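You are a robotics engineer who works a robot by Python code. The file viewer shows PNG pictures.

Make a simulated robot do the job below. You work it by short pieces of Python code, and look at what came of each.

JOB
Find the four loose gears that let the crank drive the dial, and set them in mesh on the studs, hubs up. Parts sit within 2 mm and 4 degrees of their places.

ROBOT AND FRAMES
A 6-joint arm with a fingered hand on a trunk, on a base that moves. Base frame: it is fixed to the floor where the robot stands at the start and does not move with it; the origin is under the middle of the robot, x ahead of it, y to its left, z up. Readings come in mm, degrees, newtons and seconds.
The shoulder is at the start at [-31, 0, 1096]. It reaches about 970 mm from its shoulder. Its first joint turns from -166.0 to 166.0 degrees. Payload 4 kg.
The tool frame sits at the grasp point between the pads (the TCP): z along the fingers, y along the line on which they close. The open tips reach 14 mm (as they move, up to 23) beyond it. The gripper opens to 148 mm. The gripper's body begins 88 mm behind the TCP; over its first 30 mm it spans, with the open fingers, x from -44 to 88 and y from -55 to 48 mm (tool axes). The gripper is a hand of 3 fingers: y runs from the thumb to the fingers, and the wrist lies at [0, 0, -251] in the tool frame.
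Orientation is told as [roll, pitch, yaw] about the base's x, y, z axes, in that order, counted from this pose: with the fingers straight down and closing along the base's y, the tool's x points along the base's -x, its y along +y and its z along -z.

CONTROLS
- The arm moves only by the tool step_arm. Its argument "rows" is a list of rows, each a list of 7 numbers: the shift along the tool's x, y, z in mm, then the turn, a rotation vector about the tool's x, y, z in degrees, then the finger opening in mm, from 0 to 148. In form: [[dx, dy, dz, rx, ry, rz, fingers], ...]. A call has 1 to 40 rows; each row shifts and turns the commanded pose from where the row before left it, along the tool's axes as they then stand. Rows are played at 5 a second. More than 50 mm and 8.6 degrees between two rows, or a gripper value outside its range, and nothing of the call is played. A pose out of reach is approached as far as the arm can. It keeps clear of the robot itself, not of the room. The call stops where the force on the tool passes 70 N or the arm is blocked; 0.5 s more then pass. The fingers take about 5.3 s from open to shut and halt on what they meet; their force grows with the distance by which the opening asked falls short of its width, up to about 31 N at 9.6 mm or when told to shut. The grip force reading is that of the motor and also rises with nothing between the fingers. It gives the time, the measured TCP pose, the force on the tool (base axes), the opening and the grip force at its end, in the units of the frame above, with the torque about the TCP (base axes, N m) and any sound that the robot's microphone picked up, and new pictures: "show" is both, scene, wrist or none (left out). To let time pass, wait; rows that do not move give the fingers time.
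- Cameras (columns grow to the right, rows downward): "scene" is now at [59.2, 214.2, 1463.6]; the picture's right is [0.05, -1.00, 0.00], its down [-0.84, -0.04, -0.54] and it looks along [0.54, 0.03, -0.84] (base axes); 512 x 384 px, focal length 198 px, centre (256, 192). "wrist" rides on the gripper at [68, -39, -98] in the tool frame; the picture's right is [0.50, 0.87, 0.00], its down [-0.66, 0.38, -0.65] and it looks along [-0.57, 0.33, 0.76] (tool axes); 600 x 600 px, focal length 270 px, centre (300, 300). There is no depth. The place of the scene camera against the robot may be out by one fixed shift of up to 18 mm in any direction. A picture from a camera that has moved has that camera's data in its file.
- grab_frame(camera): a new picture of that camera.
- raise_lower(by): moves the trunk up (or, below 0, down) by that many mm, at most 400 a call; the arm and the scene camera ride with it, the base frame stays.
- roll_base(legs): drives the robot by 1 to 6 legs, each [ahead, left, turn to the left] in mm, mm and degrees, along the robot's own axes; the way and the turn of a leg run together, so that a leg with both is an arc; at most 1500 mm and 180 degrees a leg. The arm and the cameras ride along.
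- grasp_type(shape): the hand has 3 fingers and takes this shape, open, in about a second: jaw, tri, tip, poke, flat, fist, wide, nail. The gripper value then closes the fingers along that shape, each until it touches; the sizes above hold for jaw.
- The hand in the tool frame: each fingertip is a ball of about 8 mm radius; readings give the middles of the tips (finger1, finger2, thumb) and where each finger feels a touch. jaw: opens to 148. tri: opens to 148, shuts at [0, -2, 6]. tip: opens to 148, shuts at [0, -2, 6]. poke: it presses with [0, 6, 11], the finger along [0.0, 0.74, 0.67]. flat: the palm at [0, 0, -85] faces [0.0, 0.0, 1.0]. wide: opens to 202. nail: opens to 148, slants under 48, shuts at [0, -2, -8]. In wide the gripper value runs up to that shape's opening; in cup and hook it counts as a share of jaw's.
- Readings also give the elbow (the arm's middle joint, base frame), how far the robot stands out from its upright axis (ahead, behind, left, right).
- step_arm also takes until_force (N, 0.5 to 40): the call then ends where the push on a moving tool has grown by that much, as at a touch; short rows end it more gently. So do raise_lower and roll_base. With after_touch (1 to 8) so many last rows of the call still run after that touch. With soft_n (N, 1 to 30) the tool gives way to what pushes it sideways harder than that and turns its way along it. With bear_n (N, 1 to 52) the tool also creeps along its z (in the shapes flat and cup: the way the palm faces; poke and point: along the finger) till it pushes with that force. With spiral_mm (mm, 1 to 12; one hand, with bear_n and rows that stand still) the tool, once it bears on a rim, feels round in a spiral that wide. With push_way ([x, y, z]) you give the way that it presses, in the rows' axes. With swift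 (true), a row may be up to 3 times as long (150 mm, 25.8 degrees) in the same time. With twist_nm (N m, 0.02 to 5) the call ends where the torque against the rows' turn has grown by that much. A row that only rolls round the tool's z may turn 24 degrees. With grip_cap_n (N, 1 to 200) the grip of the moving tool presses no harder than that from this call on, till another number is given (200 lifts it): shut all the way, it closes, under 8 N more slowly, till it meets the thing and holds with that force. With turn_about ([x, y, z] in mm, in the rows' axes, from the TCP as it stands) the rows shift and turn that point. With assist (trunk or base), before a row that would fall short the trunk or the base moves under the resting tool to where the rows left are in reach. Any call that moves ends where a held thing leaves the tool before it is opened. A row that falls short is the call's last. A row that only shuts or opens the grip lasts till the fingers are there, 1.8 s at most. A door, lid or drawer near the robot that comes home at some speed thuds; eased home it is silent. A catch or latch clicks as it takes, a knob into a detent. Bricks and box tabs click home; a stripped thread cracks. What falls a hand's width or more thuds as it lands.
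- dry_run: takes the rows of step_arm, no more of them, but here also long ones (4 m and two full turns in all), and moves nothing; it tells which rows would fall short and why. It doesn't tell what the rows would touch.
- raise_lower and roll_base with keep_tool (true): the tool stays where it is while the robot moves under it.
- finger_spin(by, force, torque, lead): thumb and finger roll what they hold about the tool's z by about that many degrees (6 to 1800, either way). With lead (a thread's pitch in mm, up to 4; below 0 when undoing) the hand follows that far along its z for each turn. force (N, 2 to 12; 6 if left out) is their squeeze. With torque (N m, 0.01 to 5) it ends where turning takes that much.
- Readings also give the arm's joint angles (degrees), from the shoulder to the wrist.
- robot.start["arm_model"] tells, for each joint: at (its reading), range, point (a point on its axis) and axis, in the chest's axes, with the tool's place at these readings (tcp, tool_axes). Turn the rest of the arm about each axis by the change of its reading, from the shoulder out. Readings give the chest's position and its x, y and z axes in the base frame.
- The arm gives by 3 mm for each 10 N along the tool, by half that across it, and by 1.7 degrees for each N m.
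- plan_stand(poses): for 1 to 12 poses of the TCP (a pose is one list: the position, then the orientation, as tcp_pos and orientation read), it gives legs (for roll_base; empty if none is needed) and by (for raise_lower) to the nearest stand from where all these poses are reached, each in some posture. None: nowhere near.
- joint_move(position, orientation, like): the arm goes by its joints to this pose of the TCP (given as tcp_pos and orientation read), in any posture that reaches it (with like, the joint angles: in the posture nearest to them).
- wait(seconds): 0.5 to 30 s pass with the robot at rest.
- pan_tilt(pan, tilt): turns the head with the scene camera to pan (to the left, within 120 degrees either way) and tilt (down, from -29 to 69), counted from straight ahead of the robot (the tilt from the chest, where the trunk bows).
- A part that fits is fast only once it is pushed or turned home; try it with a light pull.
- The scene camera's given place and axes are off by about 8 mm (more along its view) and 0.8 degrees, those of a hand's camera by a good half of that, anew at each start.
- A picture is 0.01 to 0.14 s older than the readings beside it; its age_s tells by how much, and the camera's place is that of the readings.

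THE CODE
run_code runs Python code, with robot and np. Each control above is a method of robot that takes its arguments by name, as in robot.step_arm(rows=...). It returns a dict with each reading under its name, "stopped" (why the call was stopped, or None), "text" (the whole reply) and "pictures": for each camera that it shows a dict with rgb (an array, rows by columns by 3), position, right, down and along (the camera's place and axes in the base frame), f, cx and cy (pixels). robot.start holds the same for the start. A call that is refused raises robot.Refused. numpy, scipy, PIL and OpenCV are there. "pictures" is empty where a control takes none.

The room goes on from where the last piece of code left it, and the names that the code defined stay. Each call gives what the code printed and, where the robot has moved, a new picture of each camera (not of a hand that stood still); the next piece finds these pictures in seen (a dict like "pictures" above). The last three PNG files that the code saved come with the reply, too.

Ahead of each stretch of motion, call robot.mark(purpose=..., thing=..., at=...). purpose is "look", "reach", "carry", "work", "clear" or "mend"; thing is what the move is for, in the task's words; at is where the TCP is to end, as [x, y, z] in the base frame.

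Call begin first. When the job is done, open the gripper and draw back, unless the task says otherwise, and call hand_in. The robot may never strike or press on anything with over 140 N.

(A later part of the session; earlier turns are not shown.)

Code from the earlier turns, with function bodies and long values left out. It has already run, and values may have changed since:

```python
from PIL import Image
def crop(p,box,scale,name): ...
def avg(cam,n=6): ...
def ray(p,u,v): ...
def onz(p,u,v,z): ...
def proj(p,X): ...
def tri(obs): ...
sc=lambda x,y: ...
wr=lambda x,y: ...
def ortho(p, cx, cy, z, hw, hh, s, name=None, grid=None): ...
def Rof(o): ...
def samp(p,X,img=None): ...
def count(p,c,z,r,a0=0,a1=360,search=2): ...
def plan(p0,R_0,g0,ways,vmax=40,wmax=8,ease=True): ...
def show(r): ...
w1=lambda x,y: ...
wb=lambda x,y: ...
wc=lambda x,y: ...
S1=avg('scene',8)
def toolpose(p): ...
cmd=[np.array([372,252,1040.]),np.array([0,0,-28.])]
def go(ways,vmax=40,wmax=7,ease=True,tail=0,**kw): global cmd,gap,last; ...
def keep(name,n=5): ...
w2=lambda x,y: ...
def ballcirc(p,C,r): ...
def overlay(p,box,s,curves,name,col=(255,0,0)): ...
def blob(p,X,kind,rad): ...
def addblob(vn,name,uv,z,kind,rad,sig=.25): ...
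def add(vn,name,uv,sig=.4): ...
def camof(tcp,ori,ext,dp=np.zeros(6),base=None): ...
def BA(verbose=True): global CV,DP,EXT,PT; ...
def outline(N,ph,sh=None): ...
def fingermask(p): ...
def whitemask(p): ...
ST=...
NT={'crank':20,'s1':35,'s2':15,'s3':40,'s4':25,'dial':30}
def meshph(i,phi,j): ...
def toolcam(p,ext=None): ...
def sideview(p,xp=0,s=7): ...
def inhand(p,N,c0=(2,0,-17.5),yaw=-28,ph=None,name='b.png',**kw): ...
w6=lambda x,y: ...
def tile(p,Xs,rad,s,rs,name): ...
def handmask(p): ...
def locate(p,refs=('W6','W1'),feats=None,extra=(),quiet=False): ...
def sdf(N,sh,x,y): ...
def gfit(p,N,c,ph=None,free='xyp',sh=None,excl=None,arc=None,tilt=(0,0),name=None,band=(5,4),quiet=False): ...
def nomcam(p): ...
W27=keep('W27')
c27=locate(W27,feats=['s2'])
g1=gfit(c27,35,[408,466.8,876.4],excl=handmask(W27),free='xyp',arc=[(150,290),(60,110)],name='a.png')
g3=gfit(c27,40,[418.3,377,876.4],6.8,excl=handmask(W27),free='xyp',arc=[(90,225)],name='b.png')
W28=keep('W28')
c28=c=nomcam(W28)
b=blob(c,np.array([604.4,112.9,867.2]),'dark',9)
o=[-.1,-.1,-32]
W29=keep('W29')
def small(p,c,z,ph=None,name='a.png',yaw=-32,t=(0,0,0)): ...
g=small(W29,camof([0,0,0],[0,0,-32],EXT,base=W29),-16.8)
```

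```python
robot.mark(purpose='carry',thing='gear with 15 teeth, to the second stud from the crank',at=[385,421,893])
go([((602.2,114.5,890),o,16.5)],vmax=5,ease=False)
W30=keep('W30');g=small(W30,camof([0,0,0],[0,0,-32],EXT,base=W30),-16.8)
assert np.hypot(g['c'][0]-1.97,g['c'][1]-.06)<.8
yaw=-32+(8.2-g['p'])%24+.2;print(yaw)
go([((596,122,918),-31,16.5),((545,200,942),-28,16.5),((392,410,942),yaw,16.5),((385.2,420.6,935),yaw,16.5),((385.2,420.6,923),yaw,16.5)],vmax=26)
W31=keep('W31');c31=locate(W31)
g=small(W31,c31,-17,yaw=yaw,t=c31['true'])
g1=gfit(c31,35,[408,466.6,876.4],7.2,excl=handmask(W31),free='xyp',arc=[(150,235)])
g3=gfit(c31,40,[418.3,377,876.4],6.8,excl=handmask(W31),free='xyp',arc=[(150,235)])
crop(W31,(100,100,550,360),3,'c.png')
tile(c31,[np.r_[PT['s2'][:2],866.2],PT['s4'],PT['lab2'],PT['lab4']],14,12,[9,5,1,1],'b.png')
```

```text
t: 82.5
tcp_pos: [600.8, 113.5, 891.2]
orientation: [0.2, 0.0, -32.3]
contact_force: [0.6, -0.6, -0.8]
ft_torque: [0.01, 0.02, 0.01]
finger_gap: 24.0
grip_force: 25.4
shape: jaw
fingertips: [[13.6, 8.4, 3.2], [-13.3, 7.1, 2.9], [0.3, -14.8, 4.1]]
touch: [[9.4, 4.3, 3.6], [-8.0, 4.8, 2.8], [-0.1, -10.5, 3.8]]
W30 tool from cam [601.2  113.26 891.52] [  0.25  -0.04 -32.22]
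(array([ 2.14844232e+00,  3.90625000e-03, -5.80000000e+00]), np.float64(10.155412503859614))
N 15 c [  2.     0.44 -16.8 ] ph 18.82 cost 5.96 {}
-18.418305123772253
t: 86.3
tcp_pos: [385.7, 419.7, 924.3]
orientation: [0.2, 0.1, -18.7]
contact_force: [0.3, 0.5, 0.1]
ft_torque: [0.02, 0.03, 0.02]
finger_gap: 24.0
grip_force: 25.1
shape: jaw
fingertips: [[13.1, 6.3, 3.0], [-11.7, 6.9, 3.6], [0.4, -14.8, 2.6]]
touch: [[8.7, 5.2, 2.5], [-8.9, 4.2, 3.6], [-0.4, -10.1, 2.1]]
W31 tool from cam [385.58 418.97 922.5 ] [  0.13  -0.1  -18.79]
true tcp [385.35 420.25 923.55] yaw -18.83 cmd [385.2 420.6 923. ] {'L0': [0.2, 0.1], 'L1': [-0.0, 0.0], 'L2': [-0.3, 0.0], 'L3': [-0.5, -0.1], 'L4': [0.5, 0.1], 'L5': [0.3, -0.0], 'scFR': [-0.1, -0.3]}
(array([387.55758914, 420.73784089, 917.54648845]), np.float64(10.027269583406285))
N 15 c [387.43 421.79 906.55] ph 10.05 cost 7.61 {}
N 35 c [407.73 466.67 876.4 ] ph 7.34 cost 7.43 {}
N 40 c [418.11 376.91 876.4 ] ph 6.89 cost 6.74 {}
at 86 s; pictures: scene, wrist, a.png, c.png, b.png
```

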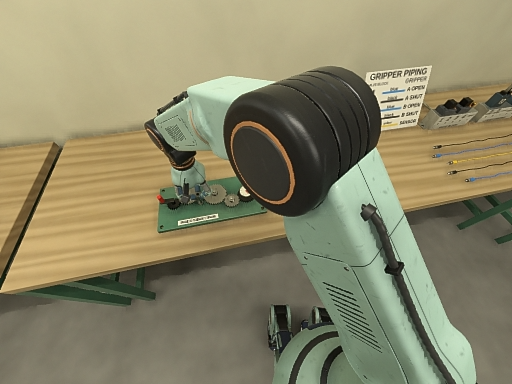

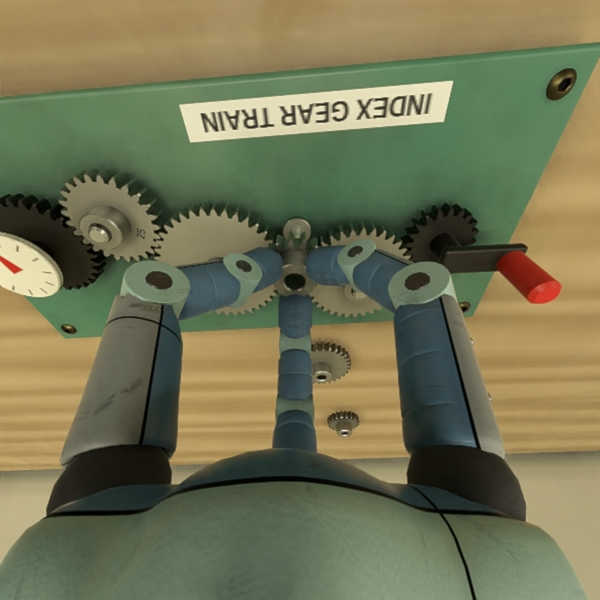

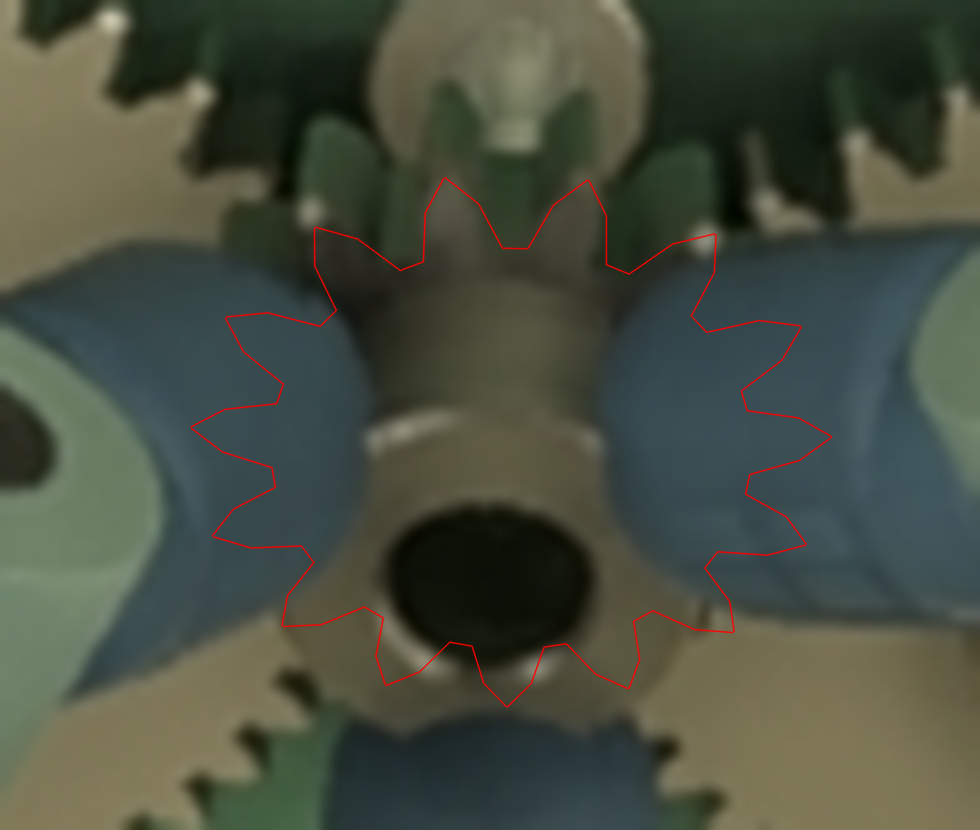

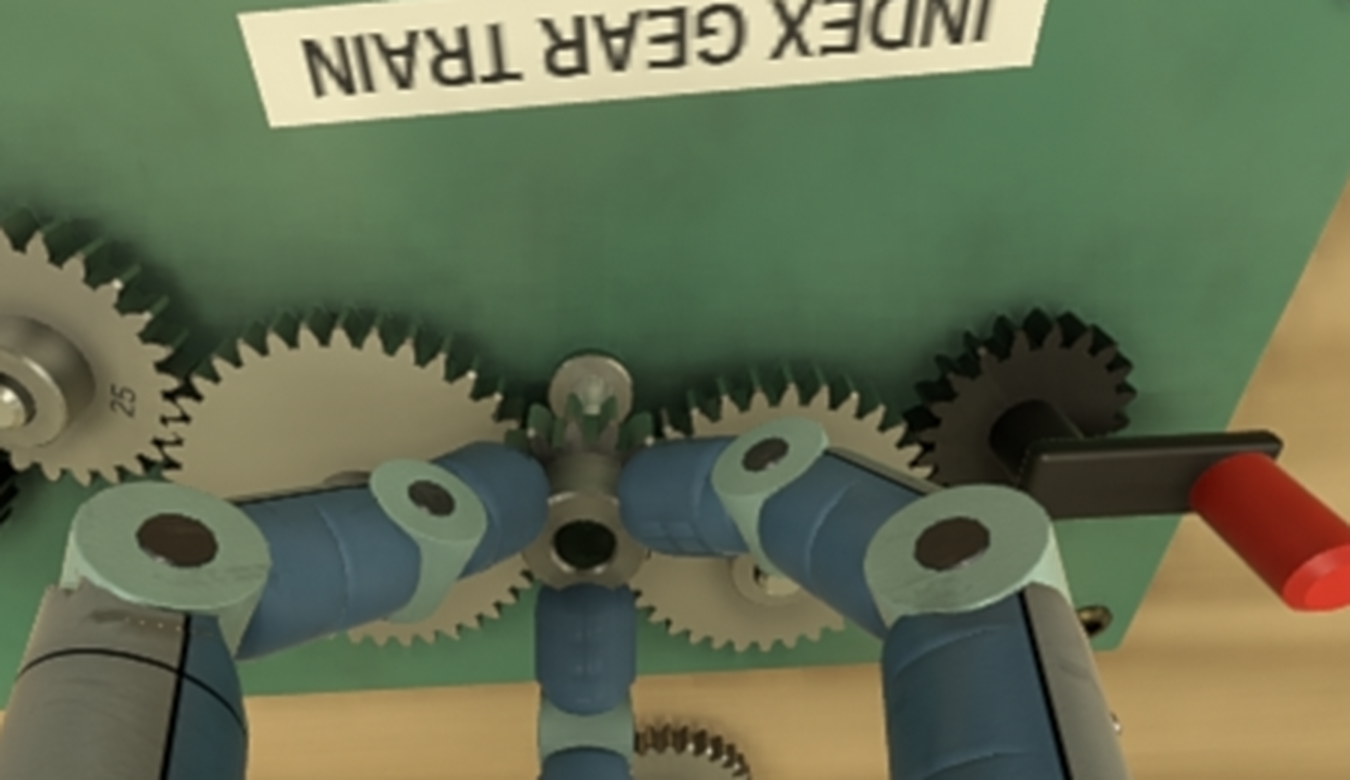

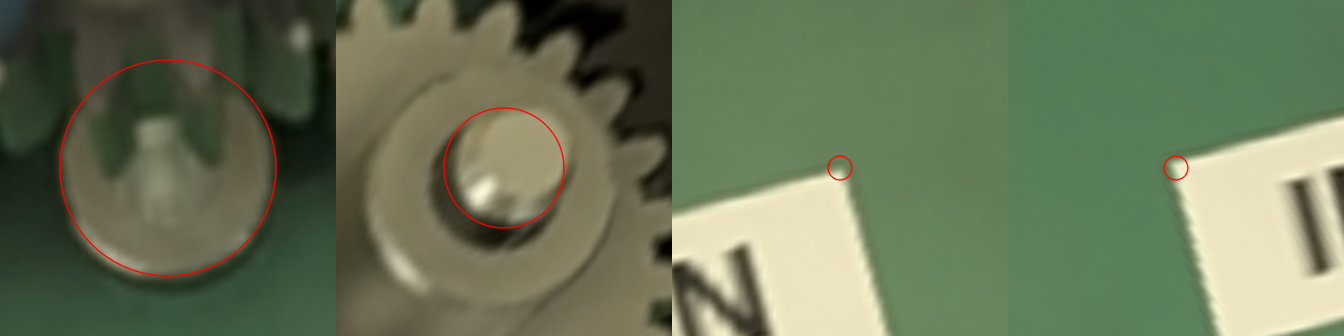

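```python
o=[0,0,yaw+.7]
go([((384.65,421.2,921),o,16.5),((384.65,421.2,891.5),o,16.5)],vmax=1.6,ease=False,until_force=5)
W32=keep('W32');c32=locate(W32)
g1=gfit(c32,35,[408,466.6,876.4],7.2,excl=handmask(W32),free='xyp',arc=[(-60,30)])
crop(W32,(150,170,450,370),4.5,'c.png')
```

```text
t: 90.6
tcp_pos: [385.7, 421.0, 892.9]
orientation: [0.3, 0.1, -17.7]
contact_force: [1.0, -0.4, 2.5]
ft_torque: [-0.04, 0.0, -0.02]
finger_gap: 24.3
grip_force: 25.4
shape: jaw
fingertips: [[13.1, 6.3, 3.0], [-11.7, 6.9, 3.6], [0.4, -14.8, 2.6]]
touch: [[8.8, 5.6, 3.2], [-7.7, 4.9, 3.0], [-0.1, -10.8, 3.5]]
W32 tool from cam [384.73 421.17 892.78] [  0.14  -0.07 -17.69]
true tcp [384.51 421.28 893.24] yaw -17.84 cmd [384.65 421.2  891.5 ] {'L0': [0.3, 0.1], 'L1': [-0.0, 0.0], 'L2': [-0.4, -0.0], 'L3': [-0.6, -0.1], 'L4': [0.6, 0.1], 'L5': [0.2, 0.0], 'scFR': [-0.2, -0.5]}
N 35 c [407.82 466.21 876.4 ] ph 7.74 cost 3.36 {}
at 91 s; pictures: scene, wrist, c.png
```

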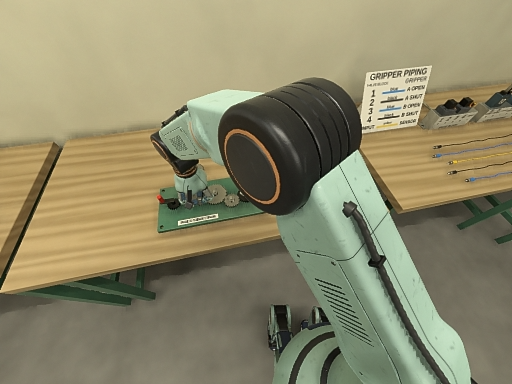

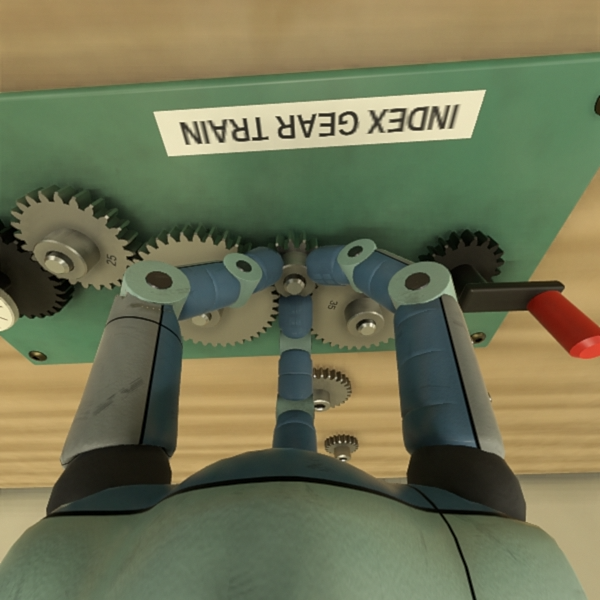

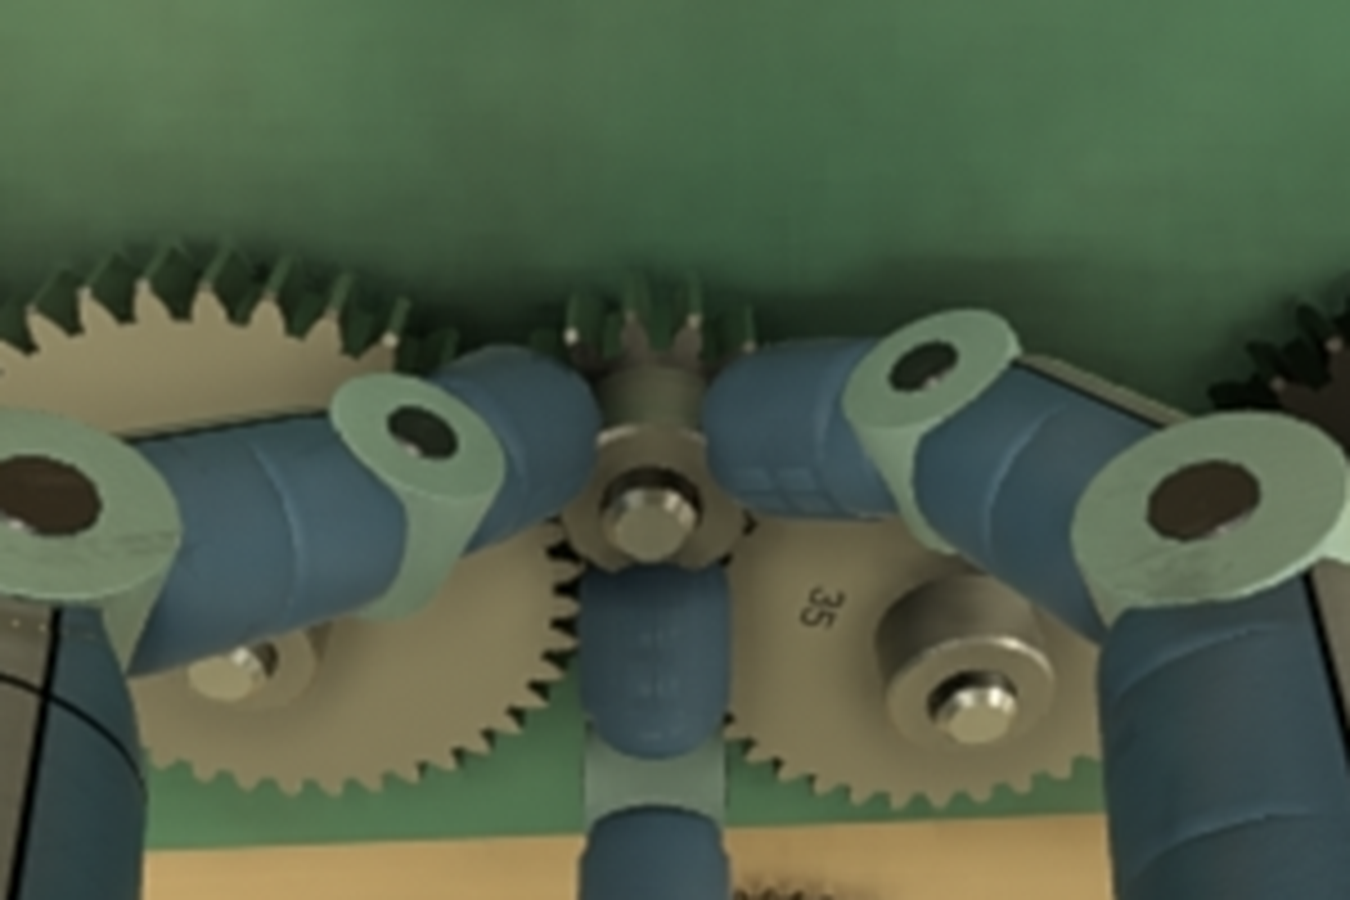

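```python
robot.mark(purpose='clear',thing='gear with 15 teeth',at=[425,405,1010])
go([((384.65,421.2,893.3),o,24),((384.65,421.2,896),o,33)],vmax=1.2,ease=False,tail=1)
go([((384.65,421.2,925),o,35),((425,405,1010),-16,90)],vmax=16,tail=2)
W33=keep('W33');c33=locate(W33)
G={}
for k,ph,arc in [('crank',14.6,[(140,280)]),('s1',7.3,[(150,225),(270,470)]),('s2',8.2,[(100,270)]),('s3',6.9,[(145,230),(270,460)]),('s4',8.3,[(95,275),(-30,45)]),('dial',10,[(145,290)])]:
    print(k,end=' ');G[k]=gfit(c33,NT[k],np.r_[ST[k],876.4],ph,excl=whitemask(W33) if k=='dial' else None,arc=arc,band=(4,4),free='xyzpab' if k in('s1','s3','s4') else 'xyp')
ks=list(G)
for a,b in zip(ks,ks[1:]): print(a,b,round(np.linalg.norm((G[a]['c']-G[b]['c'])[:2]),2),NT[a]+NT[b],round(meshph(a,G[a]['p'],b)-G[b]['p'],2))
ortho(c33,405,395,876.4,175,80,4.2,'a.png')
ortho(c33,395,421,876.4,55,40,11,'b.png')
S3=avg('scene',5);Image.fromarray(np.vstack([ortho(S1,480,280,865,340,220,1.4),ortho(S3,480,280,865,340,220,1.4)])).save('c.png')
```

```text
t: 92.0
tcp_pos: [385.1, 421.4, 895.9]
orientation: [0.3, 0.1, -17.7]
contact_force: [-0.5, -0.6, 0.0]
ft_torque: [0.02, 0.03, 0.0]
finger_gap: 33.4
grip_force: 0.0
shape: jaw
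fingertips: [[19.3, 10.7, 5.1], [-19.1, 11.4, 4.9], [0.0, -22.7, 4.3]]
t: 94.5
tcp_pos: [425.0, 403.3, 1010.8]
orientation: [0.0, -0.3, -16.1]
contact_force: [-0.7, -0.6, -1.1]
mean force: [-0.15, -0.09, 0.17]
ft_torque: [-0.02, -0.03, 0.0]
finger_gap: 89.4
grip_force: 0.1
shape: jaw
fingertips: [[45.0, 25.7, 6.1], [-44.5, 26.3, 5.9], [0.0, -52.8, 5.5]]
W33 tool from cam [ 425.17  403.38 1011.44] [  0.05  -0.34 -16.17]
true tcp [ 424.37  403.21 1011.37] yaw -16.18 cmd [ 425.  405. 1010.] {'L0': [-0.0, 0.0], 'L1': [-0.1, -0.0], 'L2': [-0.2, -0.0], 'L3': [-0.3, -0.1], 'L4': [0.5, 0.1], 'L5': [0.2, -0.0], 'scNR': [0.1, -0.1]}
crank N 20 c [372.28 508.96 876.4 ] ph 14.91 cost 3.85 {}
s1 N 35 c [407.84 466.11 877.97] ph 7.17 cost 4.73 {'a': 0.07, 'b': -0.12}
s2 N 15 c [386.85 421.2  876.4 ] ph 9.11 cost 6.53 {}
s3 N 40 c [418.16 376.89 877.72] ph 6.77 cost 5.26 {'a': -0.14, 'b': -0.14}
s4 N 25 c [396.51 315.95 878.54] ph 8.25 cost 6.78 {'a': -0.45, 'b': -0.26}
dial N 30 c [424.59 267.93 876.4 ] ph 9.52 cost 3.56 {}
crank s1 55.69 55 -0.91
s1 s2 49.57 50 -0.82
s2 s3 54.26 55 -0.15
s3 s4 64.67 65 -0.31
s4 dial 55.63 55 0.62
at 95 s; pictures: scene, wrist, a.png, b.png, c.png
```

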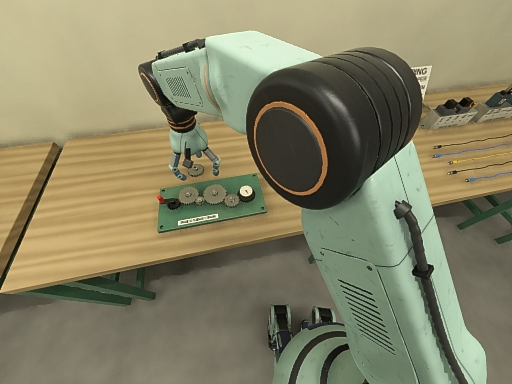

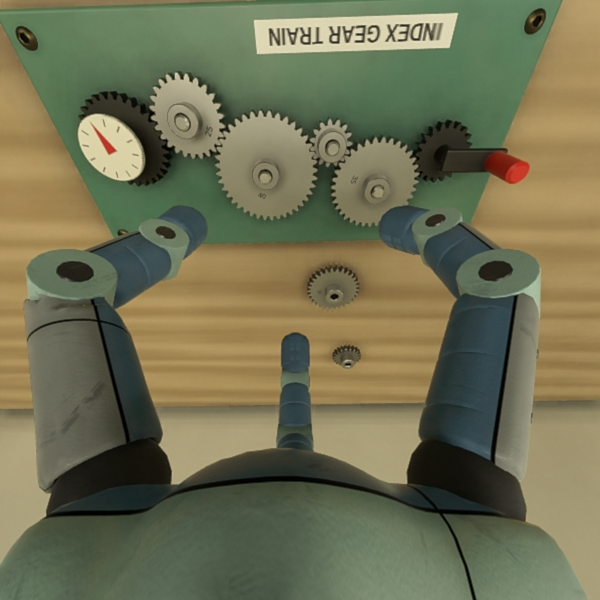

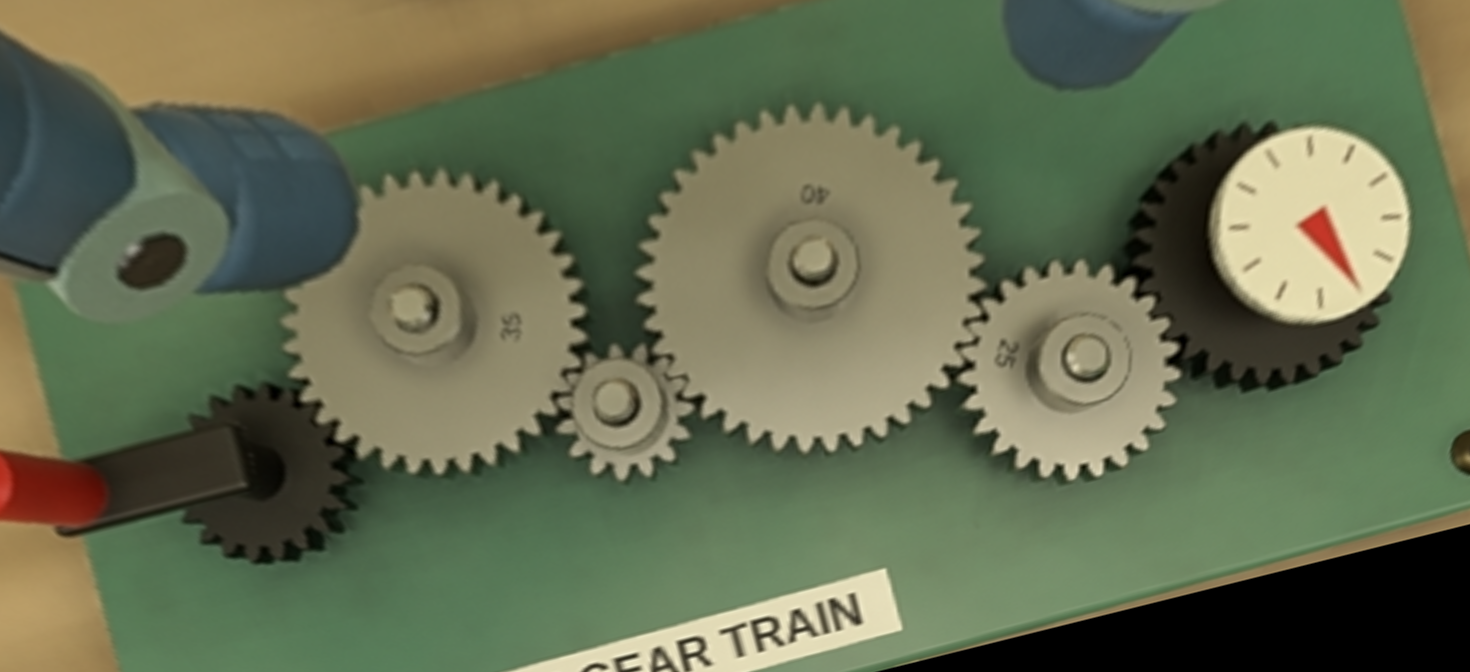

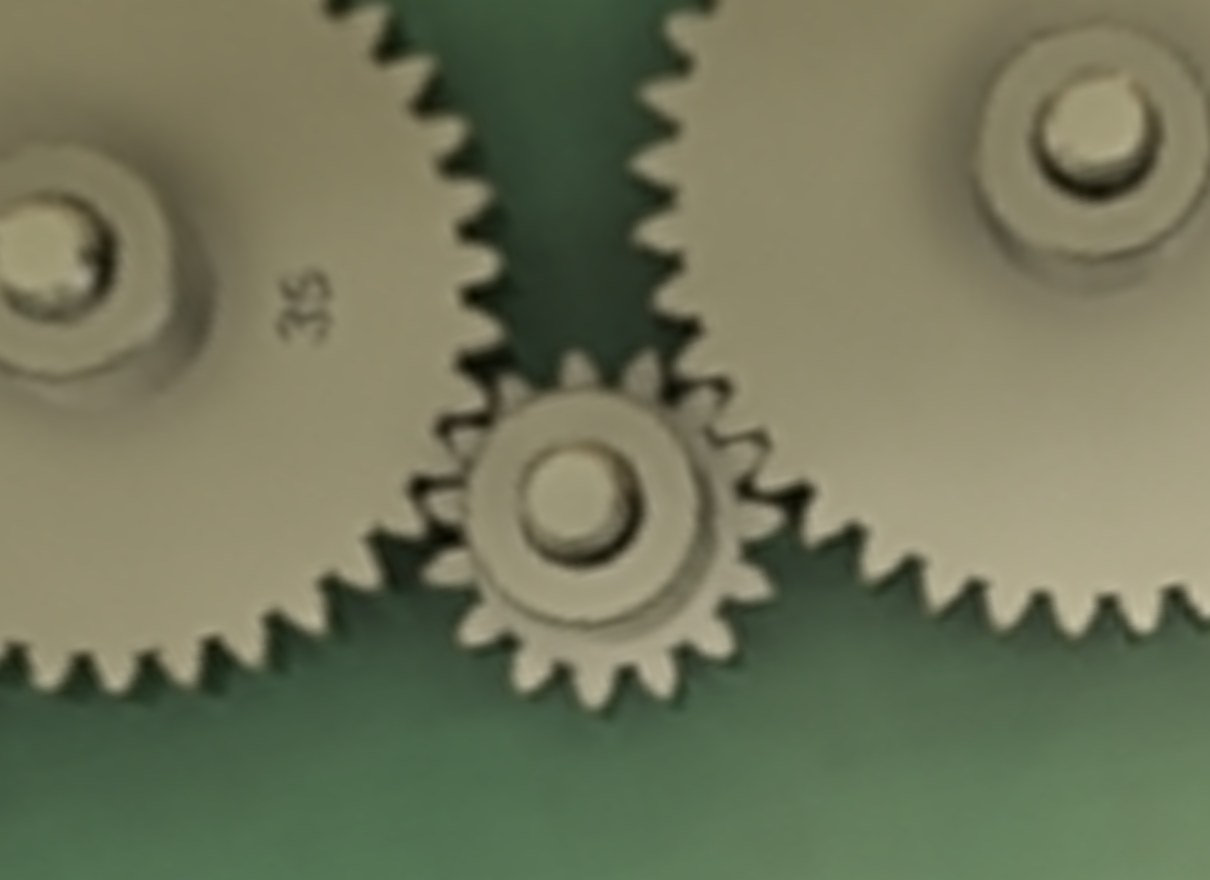

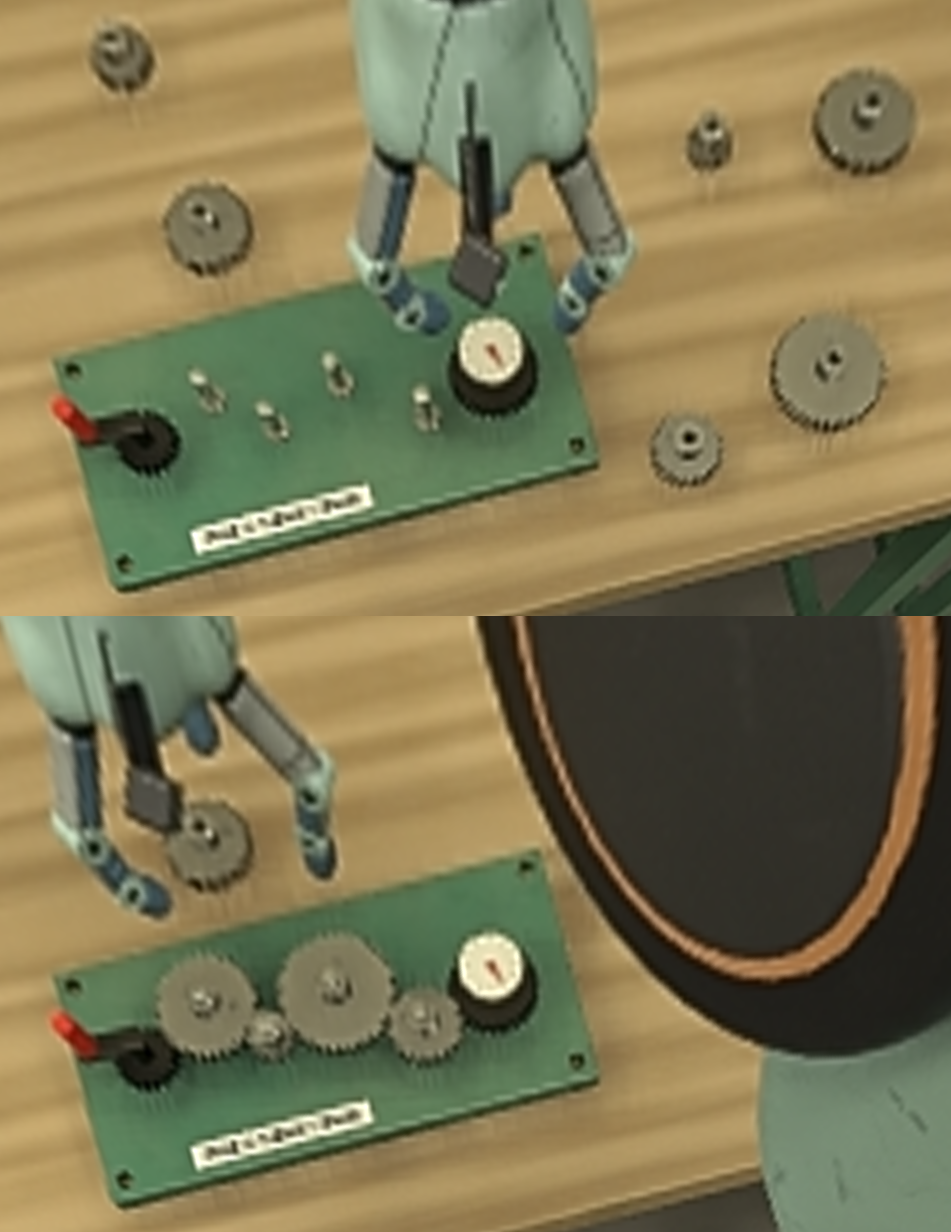

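```python
for k,ph,oth,arc in [('crank',14.8,[c27,c31,c32],[(150,270)]),('s1',7.2,[c27,c31],[(150,230)]),('s3',6.85,[c27,c31,c32],[(155,215)]),('s4',8.3,[c27,c31,c32],[(110,250)])]:
    ob=[]
    for c in [c33]+oth:
        g=gfit(c,NT[k],np.r_[ST[k],876.4],ph,arc=arc,excl=handmask(c) if c is not c33 else None,quiet=True);ob.append((c,*proj(c,g['c'])))
    print(k,tri(ob)[0].round(1),ST[k])
```

```text
crank [372.2 509.  876.1] [372.2 508.2]
s1 [408.  466.7 876.2] [407.9 466.4]
s3 [418.5 376.9 875.9] [418.35 376.6 ]
s4 [396.9 315.1 875.8] [397.24571395 315.62428214]
at 95 s; pictures: none, as the robot has not moved
```

Request:
hand_in()

```text
Handed in.
```

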